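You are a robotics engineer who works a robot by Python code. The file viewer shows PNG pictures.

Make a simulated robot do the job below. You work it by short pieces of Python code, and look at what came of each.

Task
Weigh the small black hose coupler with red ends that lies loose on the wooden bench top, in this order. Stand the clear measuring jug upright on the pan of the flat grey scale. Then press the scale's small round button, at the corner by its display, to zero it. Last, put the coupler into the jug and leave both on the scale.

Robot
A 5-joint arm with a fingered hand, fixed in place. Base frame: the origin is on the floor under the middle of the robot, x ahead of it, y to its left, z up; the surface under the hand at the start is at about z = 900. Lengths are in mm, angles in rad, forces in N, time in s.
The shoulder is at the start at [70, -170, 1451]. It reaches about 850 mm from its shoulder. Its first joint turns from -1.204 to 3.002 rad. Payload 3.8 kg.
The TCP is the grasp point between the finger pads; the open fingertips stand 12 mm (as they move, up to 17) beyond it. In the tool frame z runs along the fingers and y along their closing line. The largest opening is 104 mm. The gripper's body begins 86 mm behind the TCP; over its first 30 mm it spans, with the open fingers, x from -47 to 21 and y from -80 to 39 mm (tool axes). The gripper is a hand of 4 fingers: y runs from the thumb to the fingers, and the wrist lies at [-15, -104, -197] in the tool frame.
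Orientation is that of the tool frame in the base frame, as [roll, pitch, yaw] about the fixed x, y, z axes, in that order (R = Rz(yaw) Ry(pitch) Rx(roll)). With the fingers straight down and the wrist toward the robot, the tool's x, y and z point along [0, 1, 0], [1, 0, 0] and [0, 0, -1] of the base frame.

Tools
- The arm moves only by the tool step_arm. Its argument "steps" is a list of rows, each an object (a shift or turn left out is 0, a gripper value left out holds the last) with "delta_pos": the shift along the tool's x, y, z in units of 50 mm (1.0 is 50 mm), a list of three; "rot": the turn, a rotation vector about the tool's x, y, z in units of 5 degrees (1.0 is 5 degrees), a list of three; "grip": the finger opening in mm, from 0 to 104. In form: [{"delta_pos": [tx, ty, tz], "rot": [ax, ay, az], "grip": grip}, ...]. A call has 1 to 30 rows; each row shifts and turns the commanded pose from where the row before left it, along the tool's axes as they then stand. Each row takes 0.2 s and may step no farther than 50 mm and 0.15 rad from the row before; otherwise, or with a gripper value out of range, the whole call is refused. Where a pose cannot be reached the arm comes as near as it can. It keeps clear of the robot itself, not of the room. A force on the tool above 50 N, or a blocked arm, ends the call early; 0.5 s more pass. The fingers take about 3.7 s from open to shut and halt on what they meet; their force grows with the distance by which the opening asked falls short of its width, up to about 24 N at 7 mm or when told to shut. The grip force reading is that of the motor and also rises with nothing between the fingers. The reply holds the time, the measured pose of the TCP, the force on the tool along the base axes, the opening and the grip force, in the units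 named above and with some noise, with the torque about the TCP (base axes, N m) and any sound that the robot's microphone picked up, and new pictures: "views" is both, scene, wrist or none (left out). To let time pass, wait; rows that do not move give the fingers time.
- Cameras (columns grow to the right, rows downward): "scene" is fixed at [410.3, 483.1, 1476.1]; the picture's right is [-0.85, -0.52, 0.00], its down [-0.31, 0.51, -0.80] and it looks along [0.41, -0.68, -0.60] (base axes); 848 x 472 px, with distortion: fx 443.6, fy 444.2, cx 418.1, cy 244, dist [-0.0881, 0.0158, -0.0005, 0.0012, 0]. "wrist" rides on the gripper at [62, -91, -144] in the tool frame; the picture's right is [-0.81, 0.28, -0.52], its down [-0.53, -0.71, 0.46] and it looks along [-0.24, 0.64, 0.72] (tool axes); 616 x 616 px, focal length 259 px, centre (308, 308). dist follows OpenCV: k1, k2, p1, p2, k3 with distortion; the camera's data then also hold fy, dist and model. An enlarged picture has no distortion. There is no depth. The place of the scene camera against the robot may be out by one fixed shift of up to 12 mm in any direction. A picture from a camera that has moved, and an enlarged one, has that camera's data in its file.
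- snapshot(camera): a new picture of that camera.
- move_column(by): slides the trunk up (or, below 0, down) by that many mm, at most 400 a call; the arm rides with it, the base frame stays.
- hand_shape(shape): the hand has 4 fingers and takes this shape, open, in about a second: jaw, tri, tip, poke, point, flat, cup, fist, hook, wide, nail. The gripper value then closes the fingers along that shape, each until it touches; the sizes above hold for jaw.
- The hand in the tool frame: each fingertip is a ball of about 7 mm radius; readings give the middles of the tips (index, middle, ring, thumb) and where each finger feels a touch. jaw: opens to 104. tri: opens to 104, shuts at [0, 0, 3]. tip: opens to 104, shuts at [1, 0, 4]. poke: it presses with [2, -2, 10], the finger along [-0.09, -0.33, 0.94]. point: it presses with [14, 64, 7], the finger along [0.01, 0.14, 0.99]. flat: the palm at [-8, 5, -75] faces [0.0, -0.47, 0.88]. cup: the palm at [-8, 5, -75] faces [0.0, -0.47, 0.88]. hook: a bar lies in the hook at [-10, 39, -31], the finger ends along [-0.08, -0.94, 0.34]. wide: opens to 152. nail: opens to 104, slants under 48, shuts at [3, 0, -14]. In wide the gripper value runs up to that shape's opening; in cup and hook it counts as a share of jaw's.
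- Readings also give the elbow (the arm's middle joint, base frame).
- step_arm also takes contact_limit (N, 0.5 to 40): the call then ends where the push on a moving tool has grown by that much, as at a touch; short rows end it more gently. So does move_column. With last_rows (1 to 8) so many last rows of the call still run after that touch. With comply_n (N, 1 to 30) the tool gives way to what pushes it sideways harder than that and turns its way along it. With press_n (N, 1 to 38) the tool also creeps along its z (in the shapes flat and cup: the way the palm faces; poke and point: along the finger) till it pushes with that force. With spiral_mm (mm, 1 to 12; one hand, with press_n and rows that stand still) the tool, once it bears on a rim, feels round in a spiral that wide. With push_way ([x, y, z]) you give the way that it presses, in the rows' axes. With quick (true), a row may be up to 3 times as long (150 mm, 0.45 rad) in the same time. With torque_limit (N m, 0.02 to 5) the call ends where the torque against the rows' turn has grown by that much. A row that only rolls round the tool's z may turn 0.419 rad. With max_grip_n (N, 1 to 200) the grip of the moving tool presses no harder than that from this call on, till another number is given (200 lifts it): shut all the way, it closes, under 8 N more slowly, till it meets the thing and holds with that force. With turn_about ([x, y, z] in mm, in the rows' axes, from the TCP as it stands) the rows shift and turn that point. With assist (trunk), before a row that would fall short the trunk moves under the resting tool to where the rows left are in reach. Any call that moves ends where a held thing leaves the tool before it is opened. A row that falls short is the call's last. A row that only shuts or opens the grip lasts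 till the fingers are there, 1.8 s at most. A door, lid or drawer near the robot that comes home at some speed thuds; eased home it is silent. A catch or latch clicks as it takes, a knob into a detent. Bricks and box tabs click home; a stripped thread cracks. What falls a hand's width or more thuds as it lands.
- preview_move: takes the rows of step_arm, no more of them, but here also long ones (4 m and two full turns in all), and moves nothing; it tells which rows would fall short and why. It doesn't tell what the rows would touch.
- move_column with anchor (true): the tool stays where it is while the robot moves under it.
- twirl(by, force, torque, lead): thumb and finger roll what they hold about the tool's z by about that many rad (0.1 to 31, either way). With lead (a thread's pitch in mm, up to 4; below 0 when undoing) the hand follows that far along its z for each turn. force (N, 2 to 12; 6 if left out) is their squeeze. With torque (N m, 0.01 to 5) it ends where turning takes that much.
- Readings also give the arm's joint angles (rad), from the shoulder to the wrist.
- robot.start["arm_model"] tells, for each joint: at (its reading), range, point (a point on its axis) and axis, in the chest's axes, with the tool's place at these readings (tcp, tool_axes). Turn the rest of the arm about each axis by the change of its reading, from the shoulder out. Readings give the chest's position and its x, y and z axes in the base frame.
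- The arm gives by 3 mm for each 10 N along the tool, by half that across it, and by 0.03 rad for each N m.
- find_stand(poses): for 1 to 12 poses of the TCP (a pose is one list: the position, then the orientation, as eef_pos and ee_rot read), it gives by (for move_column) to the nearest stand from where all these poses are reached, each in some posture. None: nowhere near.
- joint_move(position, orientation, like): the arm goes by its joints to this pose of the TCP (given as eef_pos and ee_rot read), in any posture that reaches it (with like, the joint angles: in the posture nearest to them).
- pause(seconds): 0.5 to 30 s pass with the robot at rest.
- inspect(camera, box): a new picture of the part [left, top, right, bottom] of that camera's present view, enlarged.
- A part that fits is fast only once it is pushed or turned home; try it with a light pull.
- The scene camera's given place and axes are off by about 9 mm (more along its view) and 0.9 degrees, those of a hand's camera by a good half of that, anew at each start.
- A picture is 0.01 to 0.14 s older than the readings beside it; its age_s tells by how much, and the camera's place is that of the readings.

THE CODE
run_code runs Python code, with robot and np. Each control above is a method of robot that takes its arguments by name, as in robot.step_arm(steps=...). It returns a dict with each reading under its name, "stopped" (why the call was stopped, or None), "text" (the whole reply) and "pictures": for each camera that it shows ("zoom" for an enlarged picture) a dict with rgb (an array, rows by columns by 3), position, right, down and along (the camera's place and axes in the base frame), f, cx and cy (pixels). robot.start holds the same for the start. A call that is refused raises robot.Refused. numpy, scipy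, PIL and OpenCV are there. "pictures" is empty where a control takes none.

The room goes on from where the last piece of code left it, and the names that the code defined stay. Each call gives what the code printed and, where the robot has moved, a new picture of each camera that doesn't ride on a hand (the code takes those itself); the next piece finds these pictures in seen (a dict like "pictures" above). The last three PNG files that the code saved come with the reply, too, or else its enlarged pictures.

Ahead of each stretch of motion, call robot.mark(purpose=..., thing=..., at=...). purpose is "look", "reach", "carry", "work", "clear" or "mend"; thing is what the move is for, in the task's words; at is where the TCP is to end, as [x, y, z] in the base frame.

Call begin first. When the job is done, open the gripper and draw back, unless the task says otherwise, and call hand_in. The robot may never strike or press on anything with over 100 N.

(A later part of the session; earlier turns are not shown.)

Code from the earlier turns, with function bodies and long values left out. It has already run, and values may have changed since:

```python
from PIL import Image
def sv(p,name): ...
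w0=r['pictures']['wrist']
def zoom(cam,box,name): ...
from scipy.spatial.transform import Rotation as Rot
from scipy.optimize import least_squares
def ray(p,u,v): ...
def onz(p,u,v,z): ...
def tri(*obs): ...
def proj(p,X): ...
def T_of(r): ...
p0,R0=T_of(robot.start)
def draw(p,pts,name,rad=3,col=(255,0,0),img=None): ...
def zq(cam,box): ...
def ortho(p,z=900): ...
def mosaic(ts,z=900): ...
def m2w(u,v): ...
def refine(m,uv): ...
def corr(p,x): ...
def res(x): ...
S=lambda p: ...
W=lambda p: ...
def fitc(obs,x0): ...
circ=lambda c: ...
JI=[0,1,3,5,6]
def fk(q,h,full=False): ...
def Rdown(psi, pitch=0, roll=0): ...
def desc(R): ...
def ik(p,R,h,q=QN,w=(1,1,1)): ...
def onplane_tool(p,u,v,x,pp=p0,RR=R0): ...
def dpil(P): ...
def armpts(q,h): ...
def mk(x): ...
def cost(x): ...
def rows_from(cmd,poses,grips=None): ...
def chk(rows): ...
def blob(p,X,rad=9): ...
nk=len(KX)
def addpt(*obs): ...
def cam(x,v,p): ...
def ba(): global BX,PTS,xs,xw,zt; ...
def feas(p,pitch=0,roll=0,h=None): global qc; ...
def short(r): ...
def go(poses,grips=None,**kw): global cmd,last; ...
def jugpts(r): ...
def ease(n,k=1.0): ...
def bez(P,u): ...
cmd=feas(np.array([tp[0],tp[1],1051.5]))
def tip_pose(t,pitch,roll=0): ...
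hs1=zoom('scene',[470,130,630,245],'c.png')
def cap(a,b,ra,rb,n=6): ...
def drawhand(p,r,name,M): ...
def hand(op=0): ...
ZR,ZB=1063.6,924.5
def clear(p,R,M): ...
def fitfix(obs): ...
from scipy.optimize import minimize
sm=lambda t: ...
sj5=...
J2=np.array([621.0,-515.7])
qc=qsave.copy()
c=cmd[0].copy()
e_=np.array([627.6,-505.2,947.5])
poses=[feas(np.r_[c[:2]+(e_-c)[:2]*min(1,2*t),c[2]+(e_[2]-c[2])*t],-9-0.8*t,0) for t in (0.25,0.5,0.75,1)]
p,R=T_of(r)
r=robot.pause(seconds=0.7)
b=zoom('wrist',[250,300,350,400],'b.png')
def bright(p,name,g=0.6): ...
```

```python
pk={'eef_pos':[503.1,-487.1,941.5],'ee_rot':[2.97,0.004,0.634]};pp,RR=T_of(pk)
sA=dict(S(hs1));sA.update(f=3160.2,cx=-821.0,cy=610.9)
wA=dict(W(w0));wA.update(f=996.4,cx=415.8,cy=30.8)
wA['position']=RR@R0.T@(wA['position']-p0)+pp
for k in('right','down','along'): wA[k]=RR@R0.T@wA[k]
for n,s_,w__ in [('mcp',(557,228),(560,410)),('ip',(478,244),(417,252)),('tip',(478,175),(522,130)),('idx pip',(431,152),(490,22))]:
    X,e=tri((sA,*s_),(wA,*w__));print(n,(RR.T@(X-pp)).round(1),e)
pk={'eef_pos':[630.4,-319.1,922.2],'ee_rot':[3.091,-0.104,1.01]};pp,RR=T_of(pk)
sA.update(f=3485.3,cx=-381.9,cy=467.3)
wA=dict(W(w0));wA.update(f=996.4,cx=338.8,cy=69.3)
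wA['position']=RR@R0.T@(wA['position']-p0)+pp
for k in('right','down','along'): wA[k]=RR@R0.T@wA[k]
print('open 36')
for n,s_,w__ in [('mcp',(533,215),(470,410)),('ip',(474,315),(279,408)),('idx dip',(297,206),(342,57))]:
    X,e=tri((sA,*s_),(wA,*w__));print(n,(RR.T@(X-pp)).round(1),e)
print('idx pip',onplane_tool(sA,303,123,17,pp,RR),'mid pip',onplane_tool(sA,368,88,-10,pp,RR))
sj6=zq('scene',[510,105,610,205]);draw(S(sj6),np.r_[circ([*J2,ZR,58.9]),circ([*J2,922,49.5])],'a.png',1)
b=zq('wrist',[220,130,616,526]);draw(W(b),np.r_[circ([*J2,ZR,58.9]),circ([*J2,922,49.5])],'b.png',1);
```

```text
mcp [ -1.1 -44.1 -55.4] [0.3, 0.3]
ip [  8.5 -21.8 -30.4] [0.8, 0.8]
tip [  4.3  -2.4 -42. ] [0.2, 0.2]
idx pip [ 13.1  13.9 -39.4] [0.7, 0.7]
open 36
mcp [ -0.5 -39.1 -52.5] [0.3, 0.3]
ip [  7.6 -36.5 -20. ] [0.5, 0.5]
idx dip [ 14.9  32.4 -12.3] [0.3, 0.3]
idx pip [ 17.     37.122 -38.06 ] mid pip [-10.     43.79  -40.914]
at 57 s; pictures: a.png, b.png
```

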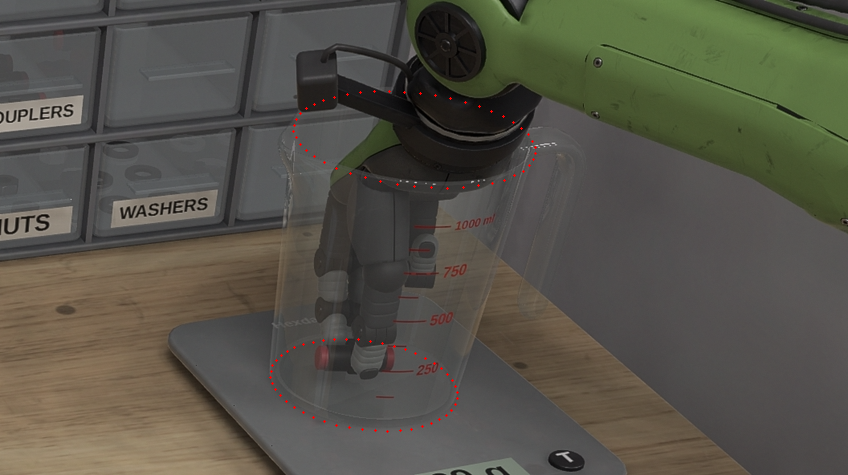

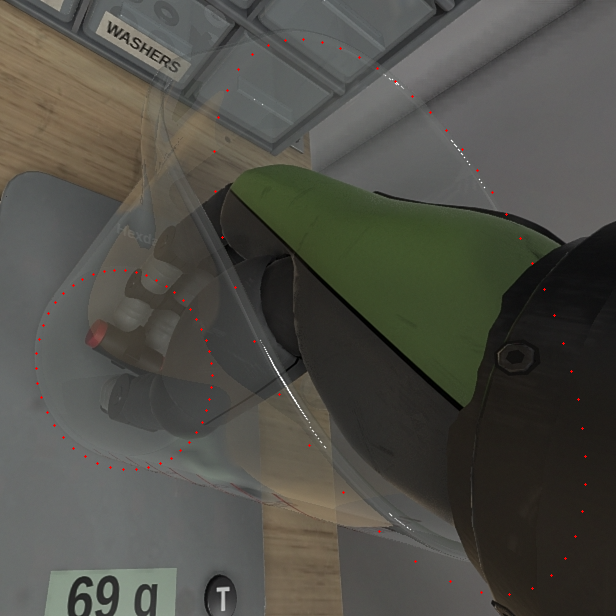

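```python
def hand2(kind):
    B=hand(0);k=np.array([0]*12+[1]*18+[2]*12+[3]*24+[2]*(len(B)-66));L=[tuple(x) for x in B[k==2]]
    if kind=='o36':
        L+=cap((10,22,-79),(9,37,-38),10,9.5)+cap((9,37,-38),(8,32,-12),9.5,8.5)+cap((8,32,-12),(8,27,5),8.5,7.5)
        L+=cap((-12,27,-80),(-10,44,-40),11,9.5)+cap((-10,44,-40),(-9,38,-11),9.5,8.5)+cap((-9,38,-11),(-8,26,3),8.5,7.5)
        L+=cap((0,-23,-90),(0,-32,-70),15,16)+cap((0,-32,-70),(0,-39,-52),16,11.5)+cap((0,-39,-52),(0,-37,-20),11.5,10)+cap((0,-37,-20),(0,-27,3),10,8.5)
    else:
        L+=cap((10,22,-79),(7,15,-39),10,9.5)+cap((-12,27,-80),(-10,25,-38),11,9.5)
        L+=cap((0,-23,-90),(0,-34,-72),15,16)+cap((0,-34,-72),(-1,-44,-55),16,11.5)+cap((-1,-44,-55),(0,-22,-30),11.5,10)
    return np.array(L)
MU=np.r_[hand2('o36'),hand2('poke')];qsave=qc.copy()
for z in (975,985,995,1005):
  for pit in (-9,-5,0):
    qc=qsave.copy();p,R=feas(np.r_[J2+[8,10],z],pit,0)
    out=[]
    for M in (MU,hand2('o36')):
        s=minimize(lambda x:-clear(np.r_[x,z],R,M).min(),p[:2],method='Nelder-Mead',options={'initial_simplex':[p[:2],p[:2]+[5,0],p[:2]+[0,5]]})
        out+=[(s.x-J2).round(1),round(-s.fun,1)]
    print(z,pit,*out)
qc=qsave.copy()
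```

```text
975 -9 [1.2 9.1] 0.8 [0.6 9.1] 1.0
975 -5 [2.5 6.2] -0.1 [1.2 7.2] 1.4
975 0 [4.7 2.8] -0.9 [2.8 4.5] 1.4
985 -9 [1.3 9.1] 1.4 [0.6 9.1] 1.6
985 -5 [2.6 6.2] 0.6 [1.3 7.2] 2.0
985 0 [4.7 2.8] -0.2 [2.9 4.4] 2.1
995 -9 [1.3 9.1] 2.1 [0.7 9.1] 2.3
995 -5 [2.6 6.2] 1.2 [1.3 7.2] 2.7
995 0 [4.7 2.8] 0.4 [2.9 4.4] 2.8
1005 -9 [1.3 9.1] 2.8 [0.7 9.1] 3.0
1005 -5 [2.6 6.2] 1.9 [1.4 7.2] 3.4
1005 0 [4.7 2.8] 1.1 [2.9 4.4] 3.4
at 57 s; pictures: none, as the robot has not moved
```

```python
c=cmd[0].copy();e_=np.r_[J2+[3.5,9.2]-[0.7,0],988]
robot.mark(purpose='mend',thing='small black hose coupler',at=[float(v) for v in e_])
poses=[feas(c+(e_-c)*t,-9.8+0.8*t,0) for t in ease(7,0.8)]
r=go(poses)
p,R=T_of(r);print('clear',clear(p,R,hand(6)).min(),clear(p,R,hand2('o36')).min(),clear(p,R,hand2('poke')).min())
sj6=zq('scene',[510,105,610,205]);draw(S(sj6),np.r_[circ([*J2,ZR,58.9]),circ([*J2,922,49.5])],'a.png',1)
b=zq('wrist',[170,190,560,580]);draw(W(b),np.r_[circ([*J2,ZR,58.9]),circ([*J2,922,49.5])],'b.png',1);
```

```text
t: 58.3
eef_pos: [624.7, -507.0, 989.4]
ee_rot: [-2.98, 0.003, 0.475]
ft_force: [0.1, -0.4, -0.8]
torque: [0.0, 0.01, 0.0]
opening: 21.4
grip_force: 0.2
shape: tri
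fingertips: [[8.6, 18.1, 3.9], [-10.1, 17.6, 3.9], [-25.0, -7.4, -54.9], [0.4, -18.5, 3.2]]
touch: [[4.5, 18.3, 3.4], [-4.4, 18.6, 4.1], -, -]
joint angles: [0.885, 0.52, 0.0, 0.77, 0.0, -1.353, 0.738]
elbow: [313.7, -336.1, 1186.4]
joints allow a turn about the tool's z of: [0.0, 0.0]
trunk travel left (down, up): [-803.0, 137.0]
chest position: [0.0, -1.0, 1350.0]
chest axes: [[1.0, 0.0, -0.0001], [0.0, 1.0, 0.0003], [0.0001, -0.0003, 1.0]]
cmd [ 623.8 -506.5  988. ] [-63.022  -9.      0.   ] meas [-62.813  -9.259  -0.174]
clear 5.317551191641705 0.38845300158711105 3.0774496108680207
at 58 s; pictures: scene, a.png, b.png
```

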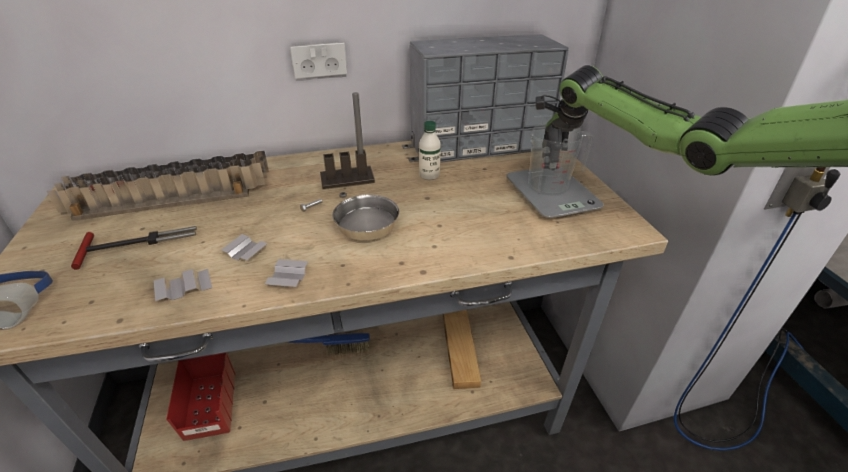

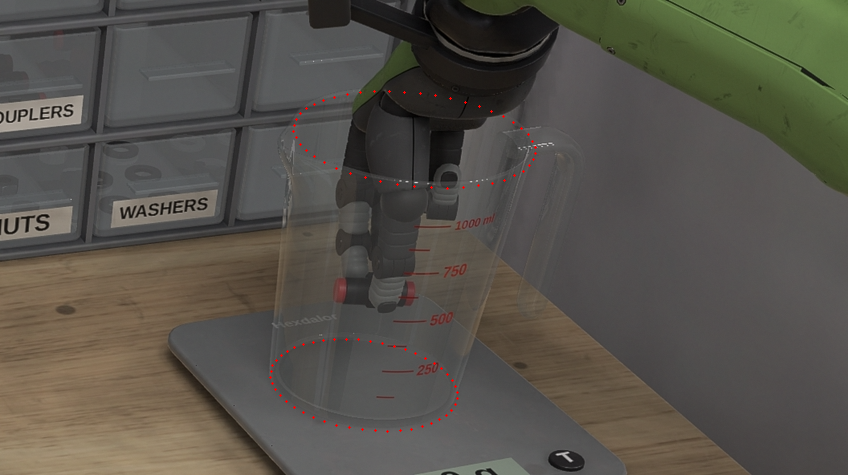

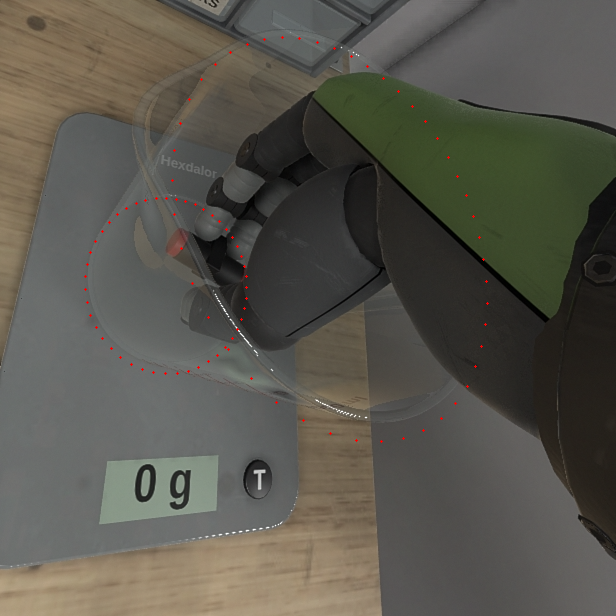

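```python
print(fitfix([(W(b),[(230,45),(290,29),(350,52),(440,393),(400,419),(350,418),(320,406)]),(S(sj6),[(380,177),(430,184),(490,178)])]))
print(onz(S(sj5),419,231,1041.3)-onz(S(sj6),416,227,1041.3),onz(S(sj5),381,402,941.4)-onz(S(sj6),377,397.5,941.4))
```

```text
(array([ 623.921, -517.641,   57.818]), array([ 0.083,  0.888, -0.723, -0.417,  0.513,  0.25 , -0.134, -1.35 ,  0.369,  0.116]))
[-2.553  3.562  0.   ] [-3.199  3.407  0.   ]
at 58 s; pictures: none, as the robot has not moved
```

```python
J2=np.array([624.0,-518.9])
c=cmd[0].copy();e_=c+[2.2,-2.6,0]
robot.mark(purpose='mend',thing='small black hose coupler',at=[float(v) for v in e_])
pz=feas(e_,-9,0)
r=go([pz,pz,pz],[22,30,30])
p,R=T_of(r);print('clear',clear(p,R,hand(10)).min(),clear(p,R,hand2('o36')).min(),clear(p,R,hand2('poke')).min())
a=zoom('scene',[505,95,625,225],'a.png')
b=zq('wrist',[170,190,560,580]);draw(W(b),np.r_[circ([*J2,ZR,58.9]),circ([*J2,922,49.5])],'b.png',1);
```

```text
t: 59.7
eef_pos: [626.7, -510.0, 988.0]
ee_rot: [-2.984, -0.002, 0.483]
ft_force: [0.4, 0.0, -0.6]
mean force: [0.09, 0.38, -0.05]
torque: [0.02, -0.01, 0.02]
opening: 30.5
grip_force: 0.2
shape: tri
fingertips: [[8.4, 22.8, 3.7], [-9.3, 22.2, 4.7], [-25.0, -7.4, -54.9], [-0.1, -23.1, 3.0]]
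touch: [[4.4, 23.5, 3.8], [-4.7, 22.8, 4.4], -, -]
joint angles: [0.897, 0.522, 0.0, 0.744, 0.0, -1.332, 0.728]
elbow: [316.8, -340.1, 1190.5]
joints allow a turn about the tool's z of: [0.0, 0.0]
trunk travel left (down, up): [-803.0, 137.0]
chest position: [-0.1, -1.0, 1350.0]
chest axes: [[1.0, 0.0, -0.0001], [0.0, 1.0, 0.0003], [0.0001, -0.0003, 1.0]]
cmd [ 626.  -509.1  988. ] [-62.379  -9.      0.   ] meas [-62.308  -9.029   0.116]
clear 3.1959404646633924 0.9506914969372247 2.3064304080542364
a.png {'position': array([ 410.3,  483.1, 1476.1]), 'f': 1575.8, 'cx': -108.4, 'cy': 542.9} (475, 848, 3)
at 60 s; pictures: scene, a.png, b.png
```

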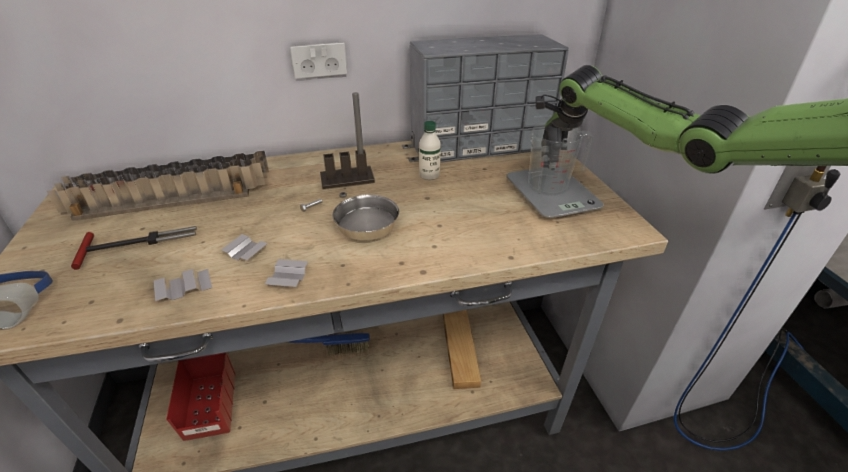

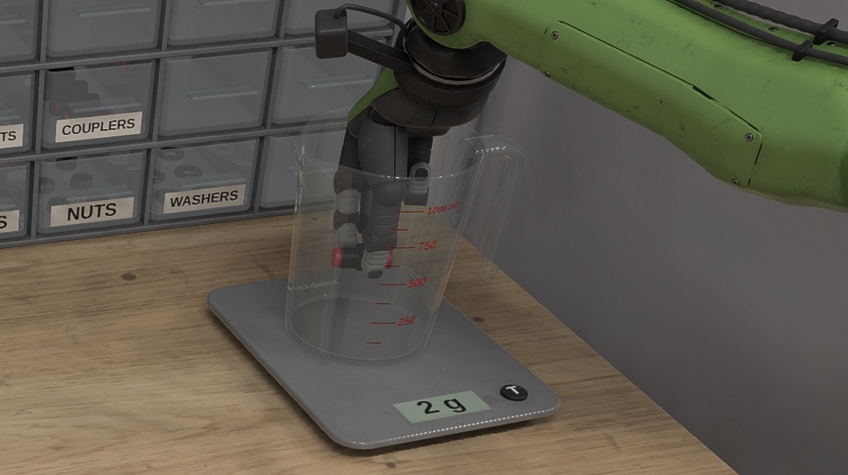

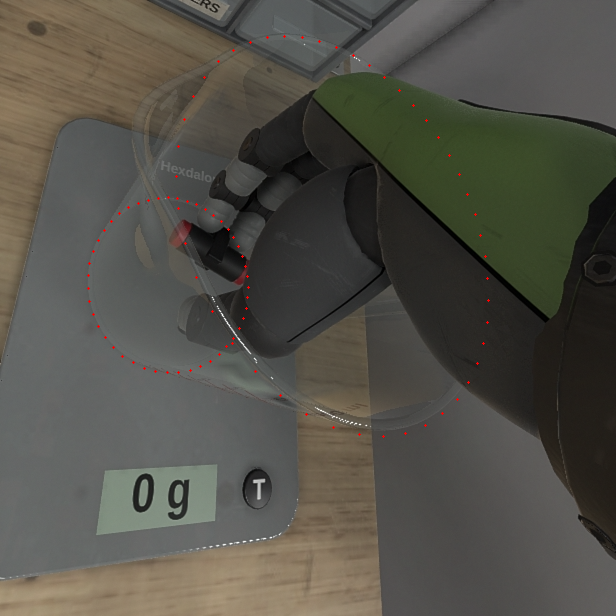

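```python
robot.mark(purpose='mend',thing='small black hose coupler',at=[float(v) for v in cmd[0]])
r=robot.hand_shape(shape='poke');print(r['text']);last=r
a=zoom('scene',[505,95,625,225],'a.png')
b=zq('wrist',[170,190,560,580]);draw(W(b),np.r_[circ([*J2,ZR,58.9]),circ([*J2,922,49.5])],'b.png',1);
```

```text
t: 61.5
eef_pos: [626.9, -509.7, 988.2]
ee_rot: [-2.982, -0.002, 0.483]
ft_force: [-0.4, 0.5, -0.2]
torque: [-0.03, -0.01, 0.0]
opening: 0.1
grip_force: 0.0
shape: poke
fingertips: [[1.5, 5.8, 5.0], [-8.5, -4.1, -45.0], [-25.1, -6.0, -51.3], [10.9, 1.9, -37.9]]
joint angles: [0.899, 0.52, 0.0, 0.744, 0.0, -1.332, 0.728]
elbow: [319.2, -337.2, 1192.9]
trunk travel left (down, up): [-803.0, 137.0]
chest position: [-0.1, -0.9, 1350.0]
chest axes: [[1.0, 0.0, 0.0], [0.0, 1.0, 0.0002], [0.0, -0.0002, 1.0]]
a.png {'position': array([ 410.3,  483.1, 1476.1]), 'f': 1575.8, 'cx': -108.4, 'cy': 542.9} (475, 848, 3)
at 62 s; pictures: scene, a.png, b.png
```

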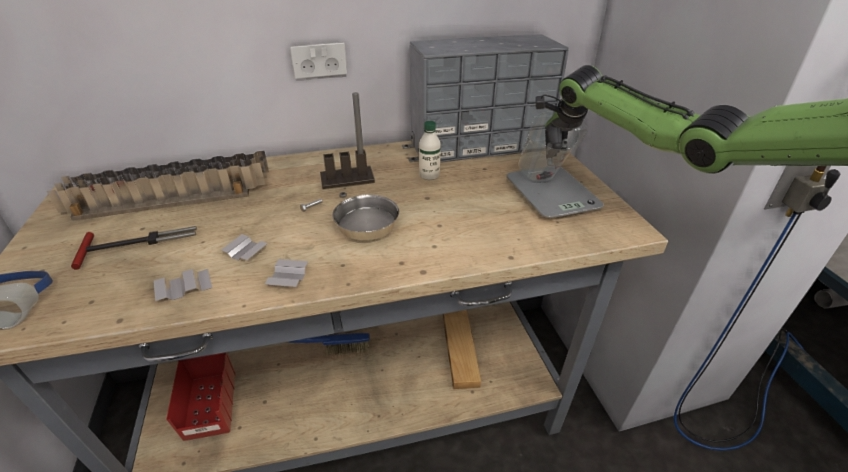

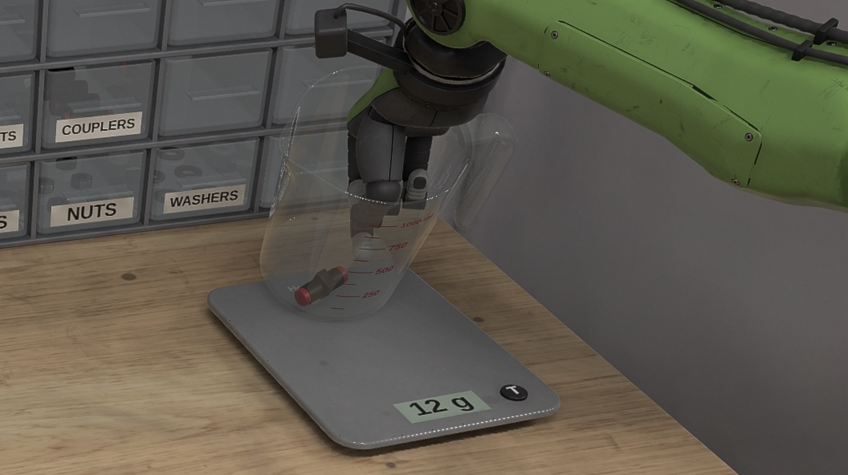

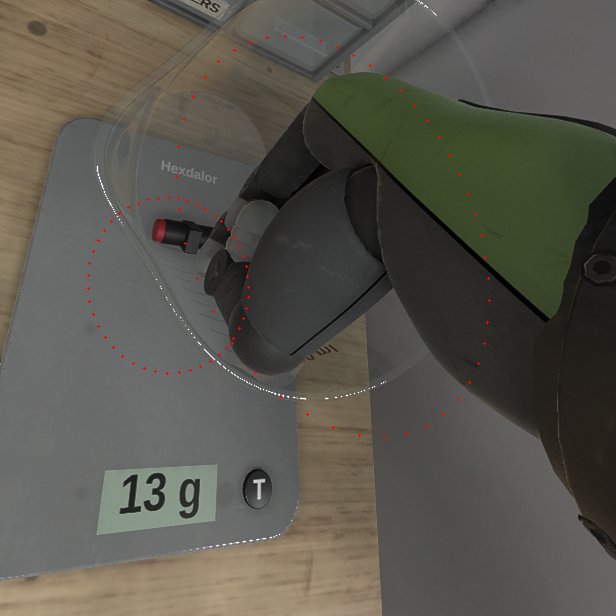

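```python
sj7=zoom('scene',[500,100,610,205],'a.png');wj7=zoom('wrist',[190,130,530,470],'b.png');sk=zoom('scene',[505,145,580,200],'c.png')
bright(sj7,'a.png',1);bright(wj7,'b.png',1);bright(sk,'c.png',1)
```

```text
a.png {'position': array([ 410.3,  483.1, 1476.1]), 'f': 1949.1, 'cx': -188.0, 'cy': 647.1} (475, 848, 3)
b.png {'position': array([ 650.3, -421.2, 1145.1]), 'f': 468.9, 'cx': 213.8, 'cy': 322.5} (616, 616, 3)
c.png {'position': array([ 410.3,  483.1, 1476.1]), 'f': 3752.2, 'cx': -639.6, 'cy': 848.5} (475, 848, 3)
at 62 s; pictures: a.png, b.png, c.png
```

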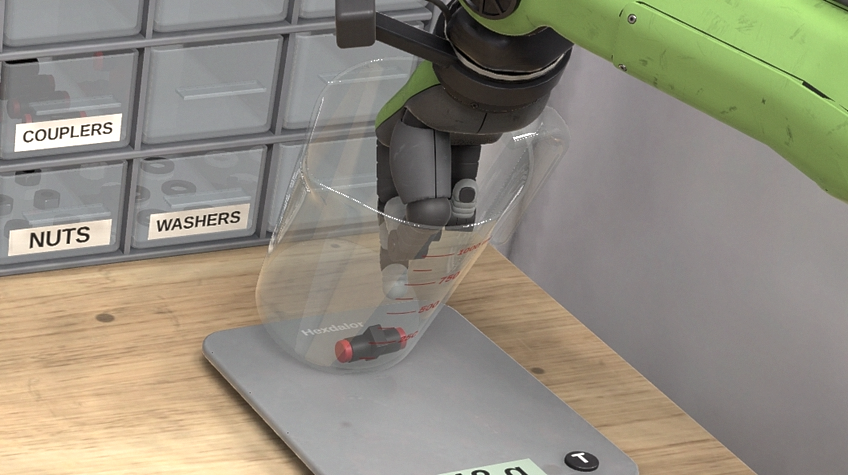

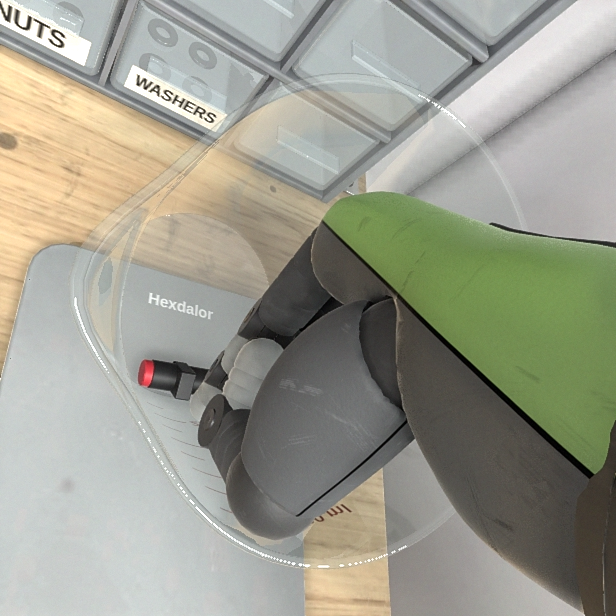

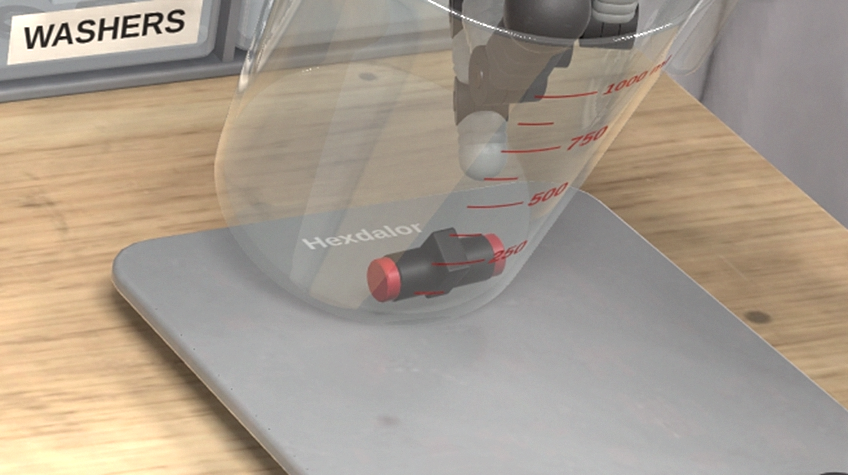

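```python
J0=np.array([762.2,-298.8,903.2]);TK=PTS[nk+5:nk+8]-J0   # 1000, lowest, 500
thf=np.linspace(0,2*np.pi,720)
cR=np.c_[58.6*np.cos(thf),58.6*np.sin(thf),np.full(720,142.3)];cB=np.c_[49.5*np.cos(thf),49.5*np.sin(thf),np.full(720,1.5)]
def jfit(rims,bases,ticks,x0):
    def f(x):
        R=Rot.from_rotvec(x[3:]).as_matrix();r=[]
        for C,l in ((cR,rims),(cB,bases)):
            for p,uvs in l:
                U=proj(p,C@R.T+x[:3]);k=np.linalg.norm(x[:3]+R@C.mean(0)-p['position'])/p['f']
                for uv in uvs:
                    i=np.argmin(np.linalg.norm(U[:-1]-uv,axis=1));t=U[i+1]-U[i];t/=np.linalg.norm(t);d=uv-U[i];r.append((d[0]*t[1]-d[1]*t[0])*k)
        for p,i,uv in ticks: r+=list((proj(p,R@TK[i]+x[:3])[0]-uv)*np.linalg.norm(x[:3]-p['position'])/p['f'])
        return np.array(r)
    s=least_squares(f,x0,x_scale=[1,1,1,.01,.01,.01],loss='soft_l1',diff_step=1e-4);return s.x,s.fun
x0=np.r_[660,-550,942,(Rot.from_rotvec(np.radians(25)*np.array([-.7,-.7,0]))*Rot.from_euler('z',-41,degrees=True)).as_rotvec()]
xj,e=jfit([(W(wj7),[(290,84),(350,73),(435,104),(462,124),(510,190),(405,548),(370,560),(310,568),(250,548),(215,520)]),(S(sj7),[(335,82),(375,60),(390,217),(440,228),(480,223),(525,185)])],
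  [(S(sk),[(217,180),(250,262),(330,311),(400,324),(470,316)]),(W(wj7),[(170,214),(220,222),(262,260)])],
  [(S(sk),0,(535,97)),(S(sk),2,(467,206)),(S(sk),1,(415,293))],x0)
Rj=Rot.from_rotvec(xj[3:]).as_matrix();ax=Rj[:,2]
print(xj,e.round(1));print('tilt',np.degrees(np.arccos(ax[2])),'toward',np.degrees(np.arctan2(ax[1],ax[0])))
Bw=cB@Rj.T+xj[:3];low=Bw[Bw[:,2].argmin()];print('low',low)
SC=np.array([605,-505.5]);sl=np.array([0.726,-0.688]);sw=np.array([0.688,0.726])
hd=ax[:2]/np.linalg.norm(ax[:2]);cu=low[:2]-hd*49.5;print('upright centre',cu,(cu-SC)@sl,(cu-SC)@sw)
p,R=T_of(last)
MP=np.r_[hand2('poke')[[i for i,x in enumerate(hand2('poke')) if not(x[2]==6)]],cap((7,15,-39),(2.8,1.3,2.6),9.5,7)]
X=(MP[:,:3]@R.T+p-xj[:3])@Rj;rho=np.linalg.norm(X[:,:2],axis=1);gap=47.1+9.5*X[:,2]/142-rho-MP[:,3];gap[X[:,2]>146]=99
for i in np.argsort(gap)[:8]: print(MP[i],X[i],gap[i].round(1))
print('tip',X[-1],gap[-1])
sj8=zq('scene',[500,100,610,205]);wj8=zq('wrist',[190,130,530,470])
draw(S(sj8),np.r_[cR[::15],cB[::15],TK]@Rj.T+xj[:3],'a.png',1);draw(W(wj8),np.r_[cR[::15],cB[::15],TK]@Rj.T+xj[:3],'b.png',1);
```

```text
[ 668.196 -558.873  939.751   -0.233   -0.366   -0.563] [-0.4 -0.8  0.4  0.2  0.2 -0.2  0.1 -0.6 -0.1  0.8  1.7 -0.5  0.3 -0.1 -0.1  0.7  0.3 -1.   0.4  0.8 -0.7  0.   0.4 -0.4 -0.6 -1.1  0.3  0.1  0.3
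  0.5]
tilt 24.515224994932453 toward 131.11704068749043
low [ 638.277 -524.381  920.577]
upright centre [ 670.828 -561.672] 86.43760039074074 4.50846976922682
[-36.  21. -85.  11.] [  5.424 -45.184 133.643] -0.5
[-36.  22. -80.  11.] [  3.549 -44.679 128.928] -0.1
[ -1.  -44.  -55.   11.5] [-39.827  20.037 140.598] 0.4
[ -1.  -44.  -55.   11.5] [-39.827  20.037 140.598] 0.4
[ -0.8 -39.6 -50.   11.2] [-39.185  19.207 134.018] 1.2
[-36.   14.8 -89.   11.2] [  3.077 -43.189 140.347] 2.0
[ -0.6 -35.2 -45.   10.9] [-38.543  18.376 127.438] 2.0
[ -0.4 -30.8 -40.   10.6] [-37.901  17.546 120.858] 2.8
tip [-35.559  14.174  67.58 ] 6.341627285066281
at 62 s; pictures: a.png, b.png
```

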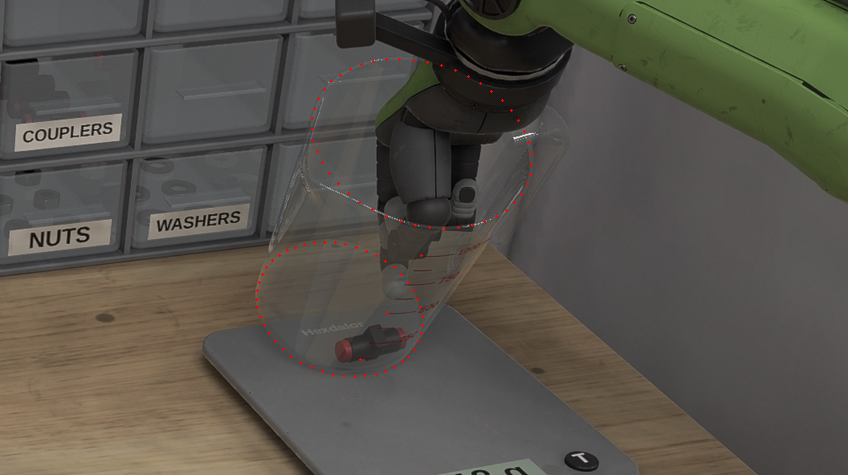

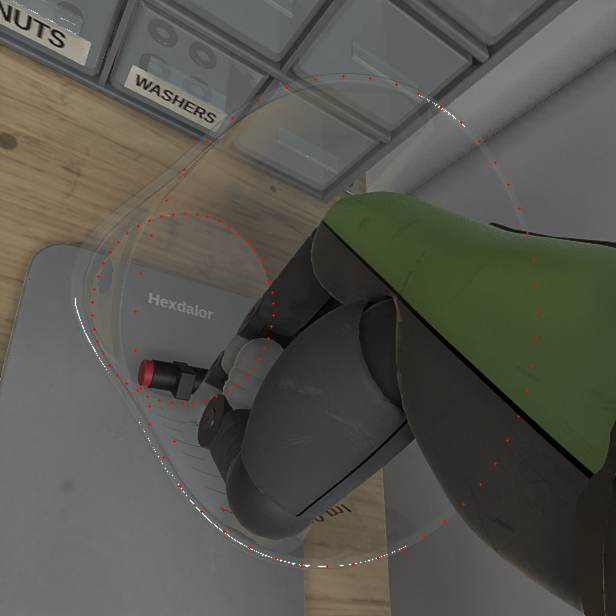

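```python
def jug_at(deg,xj=xj):
    Rj=Rot.from_rotvec(xj[3:]).as_matrix();ax=Rj[:,2];t0=np.degrees(np.arccos(ax[2]))
    Bw=cB@Rj.T+xj[:3];low=Bw[Bw[:,2].argmin()]
    k=np.cross(ax,[0,0,1]);k/=np.linalg.norm(k);D=Rot.from_rotvec(k*np.radians(t0-deg)).as_matrix()
    return low+D@(xj[:3]-low),D@Rj
def gaps(p,R,jo,jR,M=MP):
    X=(M[:,:3]@R.T+p-jo)@jR;rho=np.linalg.norm(X[:,:2],axis=1)
    A=np.array([47.3,3]);B=np.array([56.6,142]);Pq=np.c_[rho,X[:,2]]
    t=np.clip((Pq-A)@(B-A)/((B-A)@(B-A)),0,1);C=A+t[:,None]*(B-A)
    return np.linalg.norm(Pq-C,axis=1)*np.where((X[:,2]<142)&(rho>C[:,0]),-1,1)-M[:,3],X
iT=int(np.argmin(np.linalg.norm(MP[:,:3]-[-1,-44,-55],axis=1)));iK=int(np.argmin(np.linalg.norm(MP[:,:3]-[-36,22,-80],axis=1)))
qc=np.array(last['joint angles'])[JI];plan=[];xy=np.array(last['eef_pos'][:2])
for deg in np.linspace(24.5,0,13):
    f_=1-deg/24.5;pit=-9+13*f_;z=988.2-3*f_;jo,jR=jug_at(deg)
    for _ in range(3):
        p,R=feas(np.r_[xy,z],pit,0)
        s=least_squares(lambda x:gaps(np.r_[x,z],R,jo,jR)[0][[iT,iK]]-[0.4,-0.1+6*f_],xy);xy=s.x
    p,R=feas(np.r_[xy,z],pit,0);g,X=gaps(p,R,jo,jR);plan.append((p,pit))
    print(round(deg,1),p.round(1),desc(R).round(1),'q3',qc[2].round(2),'thumb',X[iT].round(),'tip gap',g[-1].round(1),'min',g.min().round(1),MP[g.argmin(),:3])
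qc=np.array(last['joint angles'])[JI]
```

```text
24.5 [ 626.9 -510.   988.2] [-62.1  -9.   -0. ] q3 0.74 thumb [-40.  20. 140.] tip gap 6.5 min -0.5 [-36.  21. -85.]
22.5 [ 631.8 -515.2  988. ] [-59.8  -7.9   0. ] q3 0.7 thumb [-40.  19. 138.] tip gap 10.4 min 0.1 [-36.  21. -85.]
20.4 [ 636.7 -520.1  987.7] [-57.7  -6.8   0. ] q3 0.67 thumb [-40.  18. 135.] tip gap 14.2 min 0.4 [ -1. -44. -55.]
18.4 [ 641.4 -524.9  987.4] [-55.8  -5.7   0. ] q3 0.63 thumb [-40.  18. 132.] tip gap 18.0 min 0.4 [ -1. -44. -55.]
16.3 [ 646.  -529.4  987.2] [-54.   -4.7   0. ] q3 0.6 thumb [-40.  17. 130.] tip gap 21.7 min 0.4 [ -1. -44. -55.]
14.3 [ 650.4 -533.8  987. ] [-52.4  -3.6   0. ] q3 0.56 thumb [-41.  16. 128.] tip gap 25.2 min 0.4 [ -1. -44. -55.]
12.2 [ 654.6 -538.1  986.7] [-50.9  -2.5   0. ] q3 0.52 thumb [-41.  16. 126.] tip gap 28.5 min 0.4 [ -1. -44. -55.]
10.2 [ 658.5 -542.4  986.4] [-49.5  -1.4  -0. ] q3 0.47 thumb [-41.  15. 124.] tip gap 31.6 min 0.4 [ -1. -44. -55.]
8.2 [ 662.3 -546.6  986.2] [-48.2  -0.3   0. ] q3 0.42 thumb [-41.  14. 123.] tip gap 34.4 min 0.4 [ -1. -44. -55.]
6.1 [ 665.8 -550.9  986. ] [-46.8   0.8   0. ] q3 0.36 thumb [-41.  13. 121.] tip gap 36.7 min 0.4 [ -1. -44. -55.]
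4.1 [ 669.2 -555.   985.7] [-45.2   1.8  -0. ] q3 0.27 thumb [-42.  11. 120.] tip gap 37.9 min 0.4 [ -1. -44. -55.]
Traceback (most recent call last):
  File "code47", line 16, in <module>
    p,R=feas(np.r_[xy,z],pit,0)
        ~~~~^^^^^^^^^^^^^^^^^^^
  File "code17", line 10, in feas
    assert np.abs(s.fun).max()<0.3,(p,s.fun)
           ^^^^^^^^^^^^^^^^^^^^^^^
AssertionError: (array([ 672.244, -559.54 ,  985.45 ]), array([-0.126,  0.082,  0.044,  0.412,  0.061]))
at 62 s; pictures: none, as the robot has not moved
```

```python
qc=np.array(last['joint angles'])[JI];plan=[];xy=np.array(last['eef_pos'][:2])
for deg in np.linspace(24.5,0,13):
    f_=1-deg/24.5;pit=-9+17*f_;z=988.2-2*f_;jo,jR=jug_at(deg)
    for _ in range(3):
        p,R=feas(np.r_[xy,z],pit,0)
        s=least_squares(lambda x:gaps(np.r_[x,z],R,jo,jR)[0][[iT,iK]]-[0.4,-0.1+9*f_],xy);xy=s.x
    p,R=feas(np.r_[xy,z],pit,0);g,X=gaps(p,R,jo,jR);plan.append((p,pit))
    print(round(deg,1),p.round(1),desc(R).round(1),'q3',qc[2].round(2),'thumb',X[iT].round(),'min',g.min().round(1),MP[g.argmin(),:3])
qc=np.array(last['joint angles'])[JI]
off=np.array(last['eef_pos'])-cmd[0]
poses=[feas(p-off,pit,0) for p,pit in plan[1:8]]
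pv=robot.preview_move(steps=rows_from(cmd,poses))['text'];print(pv)
if pv.startswith('every'):
    robot.mark(purpose='mend',thing='clear measuring jug',at=[float(v) for v in plan[-1][0]])
    r=go(poses,contact_limit=4)
    sj7=zoom('scene',[500,100,610,205],'a.png');wj7=zoom('wrist',[190,170,560,540],'b.png')
    jo,jR=jug_at(10.2)
    draw(S(sj7),np.r_[cR[::15],cB[::15],TK]@jR.T+jo,'a.png',1);draw(W(wj7),np.r_[cR[::15],cB[::15],TK]@jR.T+jo,'b.png',1)
```

```text
24.5 [ 626.9 -510.   988.2] [-62.1  -9.   -0. ] q3 0.74 thumb [-40.  20. 140.] min -0.5 [-36.  21. -85.]
22.5 [ 632.3 -515.4  988. ] [-59.5  -7.6   0. ] q3 0.71 thumb [-40.  19. 137.] min 0.3 [-36.  21. -85.]
20.4 [ 637.6 -520.5  987.9] [-57.1  -6.2  -0. ] q3 0.68 thumb [-40.  19. 135.] min 0.4 [ -1. -44. -55.]
18.4 [ 642.9 -525.3  987.7] [-55.   -4.7   0. ] q3 0.66 thumb [-40.  18. 132.] min 0.4 [ -1. -44. -55.]
16.3 [ 647.9 -529.9  987.5] [-53.2  -3.3  -0. ] q3 0.63 thumb [-40.  18. 129.] min 0.4 [ -1. -44. -55.]
14.3 [ 652.8 -534.4  987.4] [-51.5  -1.9   0. ] q3 0.6 thumb [-40.  17. 127.] min 0.4 [ -1. -44. -55.]
12.2 [ 657.4 -538.8  987.2] [-50.   -0.5  -0. ] q3 0.57 thumb [-40.  17. 125.] min 0.4 [ -1. -44. -55.]
10.2 [ 661.7 -543.1  987. ] [-48.6   0.9   0. ] q3 0.55 thumb [-40.  16. 123.] min 0.4 [ -1. -44. -55.]
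8.2 [ 665.8 -547.4  986.9] [-47.4   2.3  -0. ] q3 0.52 thumb [-40.  15. 121.] min 0.4 [ -1. -44. -55.]
6.1 [ 669.6 -551.7  986.7] [-46.3   3.7  -0. ] q3 0.49 thumb [-41.  14. 120.] min 0.4 [ -1. -44. -55.]
4.1 [ 673.1 -556.   986.5] [-45.3   5.2  -0. ] q3 0.46 thumb [-41.  13. 118.] min 0.4 [ -1. -44. -55.]
2.0 [ 676.2 -560.6  986.4] [-44.4   6.6   0. ] q3 0.43 thumb [-41.  12. 117.] min 0.4 [ -1. -44. -55.]
0.0 [ 678.8 -565.4  986.2] [-43.6   8.    0. ] q3 0.39 thumb [-42.  10. 115.] min 0.4 [ -1. -44. -55.]
every row is in reach
fingertips at the last pose, as now bent (base frame): [[665.0, -544.0, 983.0], [652.0, -545.0, 1033.0], [638.0, -553.0, 1041.0], [665.0, -536.0, 1028.0]]
t: 64.3
eef_pos: [661.9, -542.1, 987.4]
ee_rot: [3.128, -0.005, 0.716]
ft_force: [0.6, 1.0, 0.6]
torque: [0.01, 0.02, 0.01]
opening: 0.1
grip_force: 0.1
shape: poke
fingertips: [[1.6, 1.3, 3.1], [-9.5, -4.0, -47.6], [-25.2, -7.6, -55.4], [5.5, -3.2, -41.3]]
touch: [-, -, -, [-1.2, -53.9, -50.6]]
joint angles: [0.96, 0.532, 0.0, 0.557, 0.0, -0.984, 0.499]
elbow: [326.3, -339.7, 1207.4]
joints allow a turn about the tool's z of: [0.0, 0.0]
trunk travel left (down, up): [-803.0, 137.0]
chest position: [0.0, -1.1, 1350.0]
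chest axes: [[1.0, 0.0, -0.0001], [0.0, 1.0, 0.0003], [0.0001, -0.0003, 1.0]]
cmd [ 660.848 -542.499  986.833] [-48.857   0.917  -0.   ] meas [-48.98    0.779   0.287]
a.png {'position': array([ 410.3,  483.1, 1476.1]), 'f': 1949.1, 'cx': -188.0, 'cy': 647.1} (475, 848, 3)
b.png {'position': array([ 647.5, -431.7, 1129. ]), 'f': 430.9, 'cx': 196.5, 'cy': 229.8} (616, 616, 3)
at 64 s; pictures: scene, a.png, b.png
```

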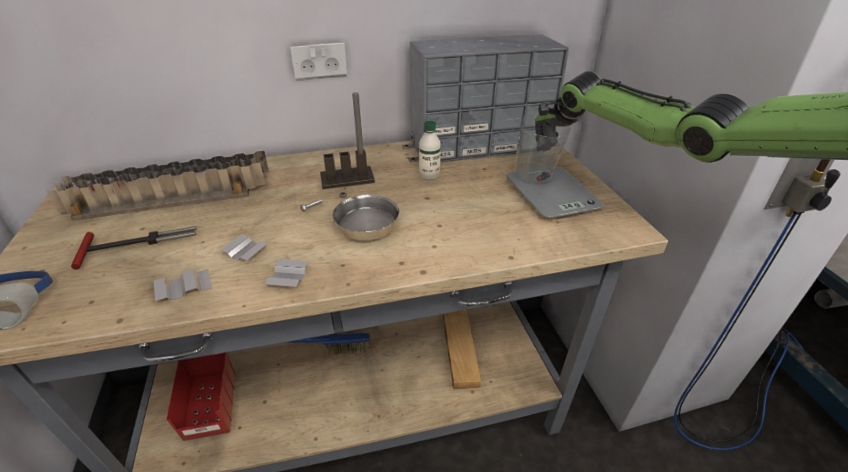

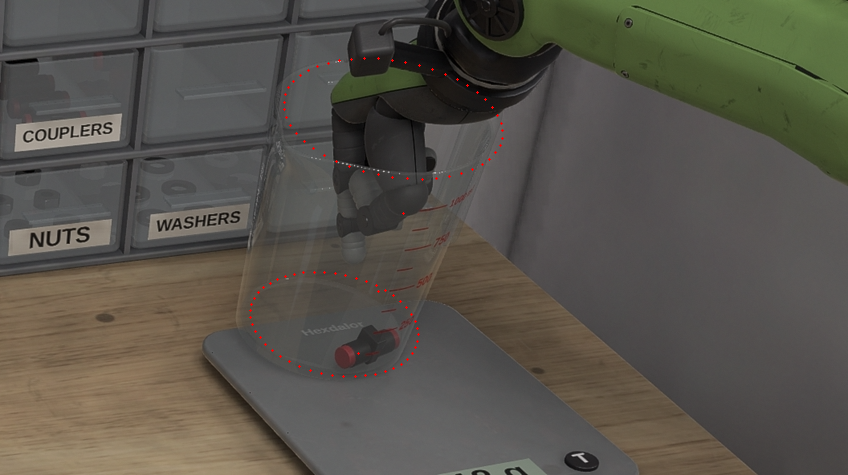

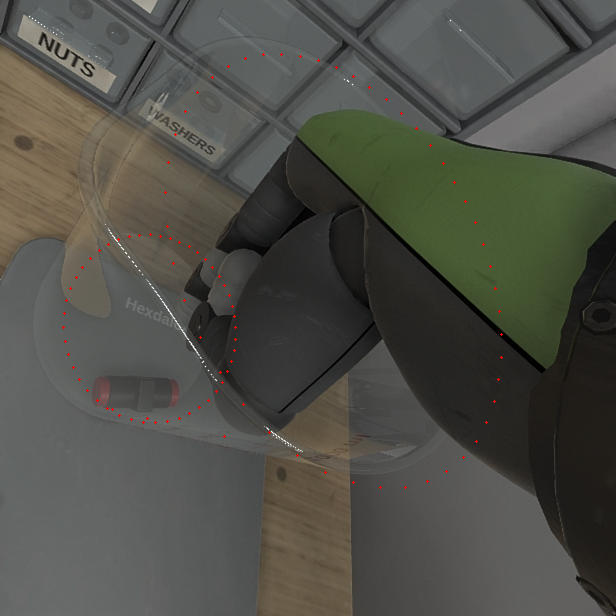

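```python
sj7=zq('scene',[500,100,610,205]);wj7=zq('wrist',[190,170,560,540]);sk=zq('scene',[505,145,580,200])
bright(sj7,'a.png',1);bright(wj7,'b.png',1);bright(sk,'c.png',1)
```

```text
at 64 s; pictures: a.png, b.png, c.png
```

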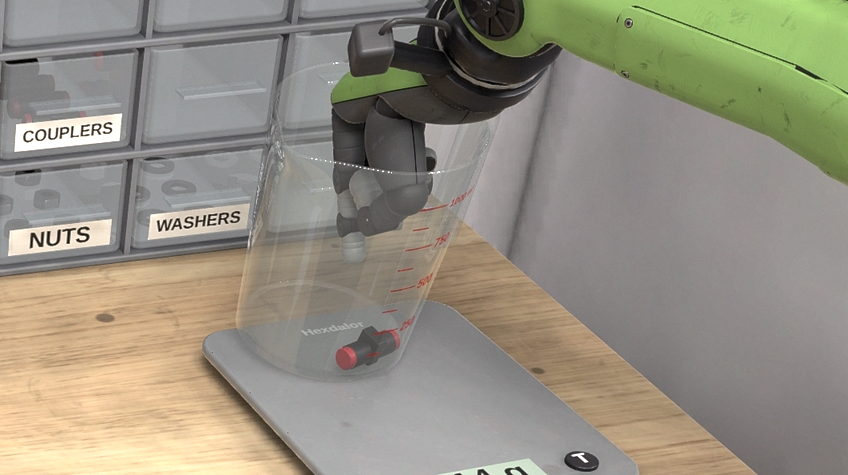

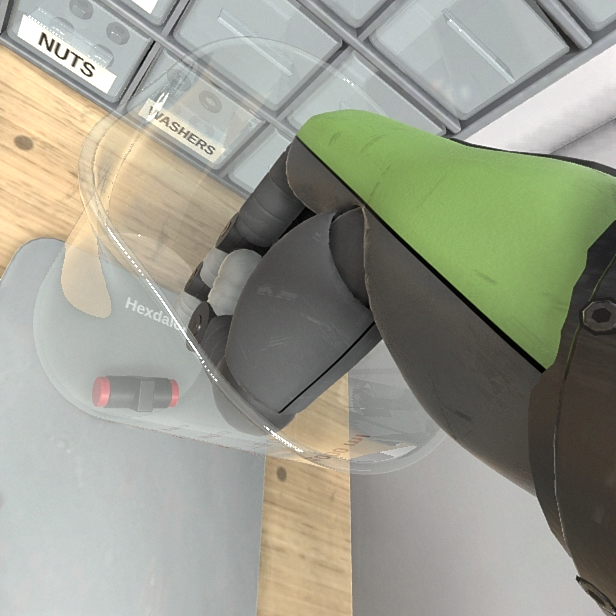

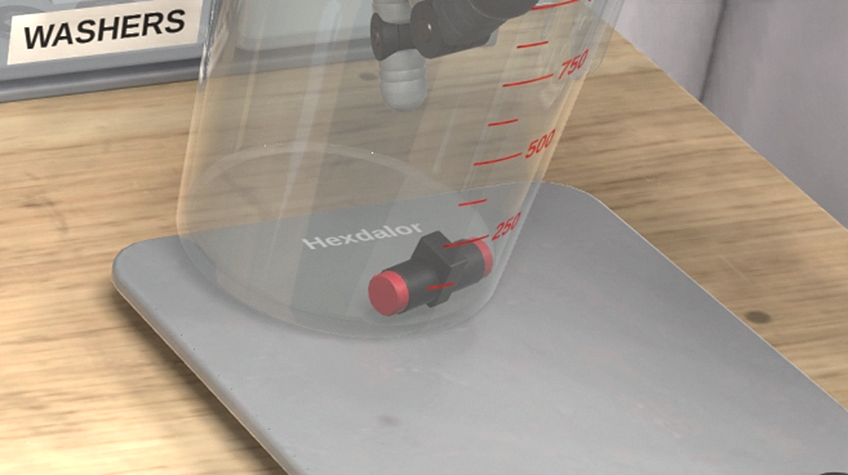

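```python
x0=np.r_[jo,Rot.from_matrix(jR).as_rotvec()]
xj2,e=jfit([(W(wj7),[(200,44),(250,37),(300,52),(349,81),(440,443),(400,470),(350,472),(300,455)]),(S(sj7),[(300,70),(335,63),(360,168),(410,173),(455,170),(480,158)])],
  [(S(sk),[(178,230),(220,293),(300,328),(380,339),(460,328)]),(W(wj7),[(35,330),(50,385),(100,420)])],
  [(S(sj7),0,(422,210)),(S(sk),2,(474,164)),(S(sk),1,(427,289))],x0)
def jinfo(x):
    Rj=Rot.from_rotvec(x[3:]).as_matrix();ax=Rj[:,2];Bw=cB@Rj.T+x[:3];low=Bw[Bw[:,2].argmin()]
    hd=ax[:2]/np.linalg.norm(ax[:2]);cu=low[:2]-hd*49.5
    print('tilt',np.degrees(np.arccos(ax[2])).round(1),'toward',np.degrees(np.arctan2(ax[1],ax[0])).round(),'low',low,'upright centre',cu,((cu-SC)@sl).round(),((cu-SC)@sw).round(),'yaw',np.degrees(np.arctan2(Rj[1,0],Rj[0,0])).round())
    return cu
print(xj2,e.round(1));cu=jinfo(xj2)
p,R=T_of(last);g,X=gaps(p,R,xj2[:3],Rot.from_rotvec(xj2[3:]).as_matrix())
for i in np.argsort(g)[:8]: print(MP[i],X[i],g[i].round(1))
print('thumb contact',p+R@[-1.2,-53.9,-50.6],g[iK])
```

```text
[ 675.786 -547.978  926.544   -0.055   -0.124   -0.282] [-1.4 -0.4  0.5  0.3  0.7  0.2  0.  -0.4 -0.8 -1.   0.2  1.2 -0.3 -0.9  1.6 -0.5 -0.1 -0.3 -2.4  1.1 -0.8  0.5 -1.   0.1  0.3 -0.1  0.6 -0.1]
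tilt 7.8 toward 148.0 low [ 633.992 -521.926  921.349] upright centre [ 675.968 -548.16 ] 81.0 18.0 yaw -16.0
[-36.  22. -80.  11.] [  1.229 -45.351 140.421] 0.1
[ -1.  -44.  -55.   11.5] [-37.793  20.565 122.028] 0.7
[ -1.  -44.  -55.   11.5] [-37.793  20.565 122.028] 0.7
[-36.  21. -85.  11.] [  0.974 -44.98  145.5  ] 1.1
[-35.   20.4 -72.   10.8] [ -0.492 -43.377 132.63 ] 1.8
[ -0.8 -42.  -58.4  12.4] [-35.624  19.539 125.166] 2.4
[-34.   18.8 -64.   10.6] [ -2.212 -41.402 124.839] 3.4
[ -0.6 -40.  -61.8  13.3] [-33.455  18.513 128.303] 4.1
thumb contact [ 624.98  -501.872 1037.256] 0.1016564187666571
at 64 s; pictures: none, as the robot has not moved
```

```python
qc=np.array(last['joint angles'])[JI];plan=[];xy=np.array(last['eef_pos'][:2])
for deg,gt,gk in [(6,.7,.5),(4.2,.7,1),(2.6,.7,1.5),(1.2,.7,2),(0,.7,3),(0,3.5,5)]:
    f_=1-deg/7.8;pit=0.9+7*f_;z=987.4+1*f_;jo,jR=jug_at(deg,xj2)
    for _ in range(3):
        p,R=feas(np.r_[xy,z],pit,0)
        s=least_squares(lambda x:gaps(np.r_[x,z],R,jo,jR)[0][[iT,iK]]-[gt,gk],xy);xy=s.x
    p,R=feas(np.r_[xy,z],pit,0);g,X=gaps(p,R,jo,jR);plan.append((p,pit))
    print(round(deg,1),p.round(1),desc(R).round(1),'q3',qc[2].round(2),'min',g.min().round(1),MP[g.argmin(),:3])
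qc=np.array(last['joint angles'])[JI]
off=np.array(last['eef_pos'])-cmd[0]
poses=[feas(p-off,pit,0) for p,pit in plan]
pv=robot.preview_move(steps=rows_from(cmd,poses))['text'];print(pv)
if pv.startswith('every'):
    robot.mark(purpose='mend',thing='clear measuring jug',at=[float(v) for v in plan[-1][0]])
    r=go(poses,contact_limit=4)
    sj7=zq('scene',[500,100,610,215]);wj7=zq('wrist',[190,170,560,540]);sk=zq('scene',[505,145,580,200])
    draw(S(sj7),np.r_[cR[::15],cB[::15],TK]@jR.T+jo,'a.png',1);draw(W(wj7),np.r_[cR[::15],cB[::15],TK]@jR.T+jo,'b.png',1);bright(sk,'c.png',1)
```

```text
6 [ 665.9 -545.8  987.6] [-47.4   2.5   0. ] q3 0.54 min 0.5 [-36.  22. -80.]
4.2 [ 670.  -549.3  987.9] [-46.3   4.1  -0. ] q3 0.53 min 0.7 [ -1. -44. -55.]
2.6 [ 673.4 -552.7  988.1] [-45.4   5.6   0. ] q3 0.52 min 0.7 [ -1. -44. -55.]
1.2 [ 676.1 -555.8  988.2] [-44.6   6.8  -0. ] q3 0.51 min 0.7 [ -1. -44. -55.]
0 [ 678.8 -558.1  988.4] [-44.    7.9   0. ] q3 0.5 min 0.7 [ -1. -44. -55.]
0 [ 683.5 -556.7  988.4] [-42.9   7.9   0. ] q3 0.42 min 3.5 [ -1. -44. -55.]
every row is in reach
fingertips at the last pose, as now bent (base frame): [[686.0, -557.0, 985.0], [670.0, -557.0, 1034.0], [656.0, -565.0, 1042.0], [681.0, -547.0, 1029.0]]
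t: 66.2
eef_pos: [683.3, -556.8, 988.4]
ee_rot: [3.001, 0.002, 0.822]
ft_force: [0.5, -0.1, -0.1]
torque: [0.01, -0.01, 0.0]
opening: 0.1
grip_force: 0.0
shape: poke
fingertips: [[1.6, 1.3, 3.1], [-9.5, -4.0, -47.6], [-25.2, -7.6, -55.4], [5.5, -3.2, -41.3]]
joint angles: [1.004, 0.532, 0.0, 0.429, 0.0, -0.752, 0.396]
elbow: [332.9, -342.3, 1218.8]
joints allow a turn about the tool's z of: [0.0, 0.0]
trunk travel left (down, up): [-803.0, 137.0]
chest position: [0.2, -0.9, 1350.0]
chest axes: [[1.0, 0.0, -0.0003], [0.0, 1.0, 0.0001], [0.0003, -0.0001, 1.0]]
cmd [ 682.428 -557.071  987.833] [-43.139   7.9    -0.   ] meas [-42.887   8.055  -0.116]
at 66 s; pictures: scene, a.png, b.png, c.png
```

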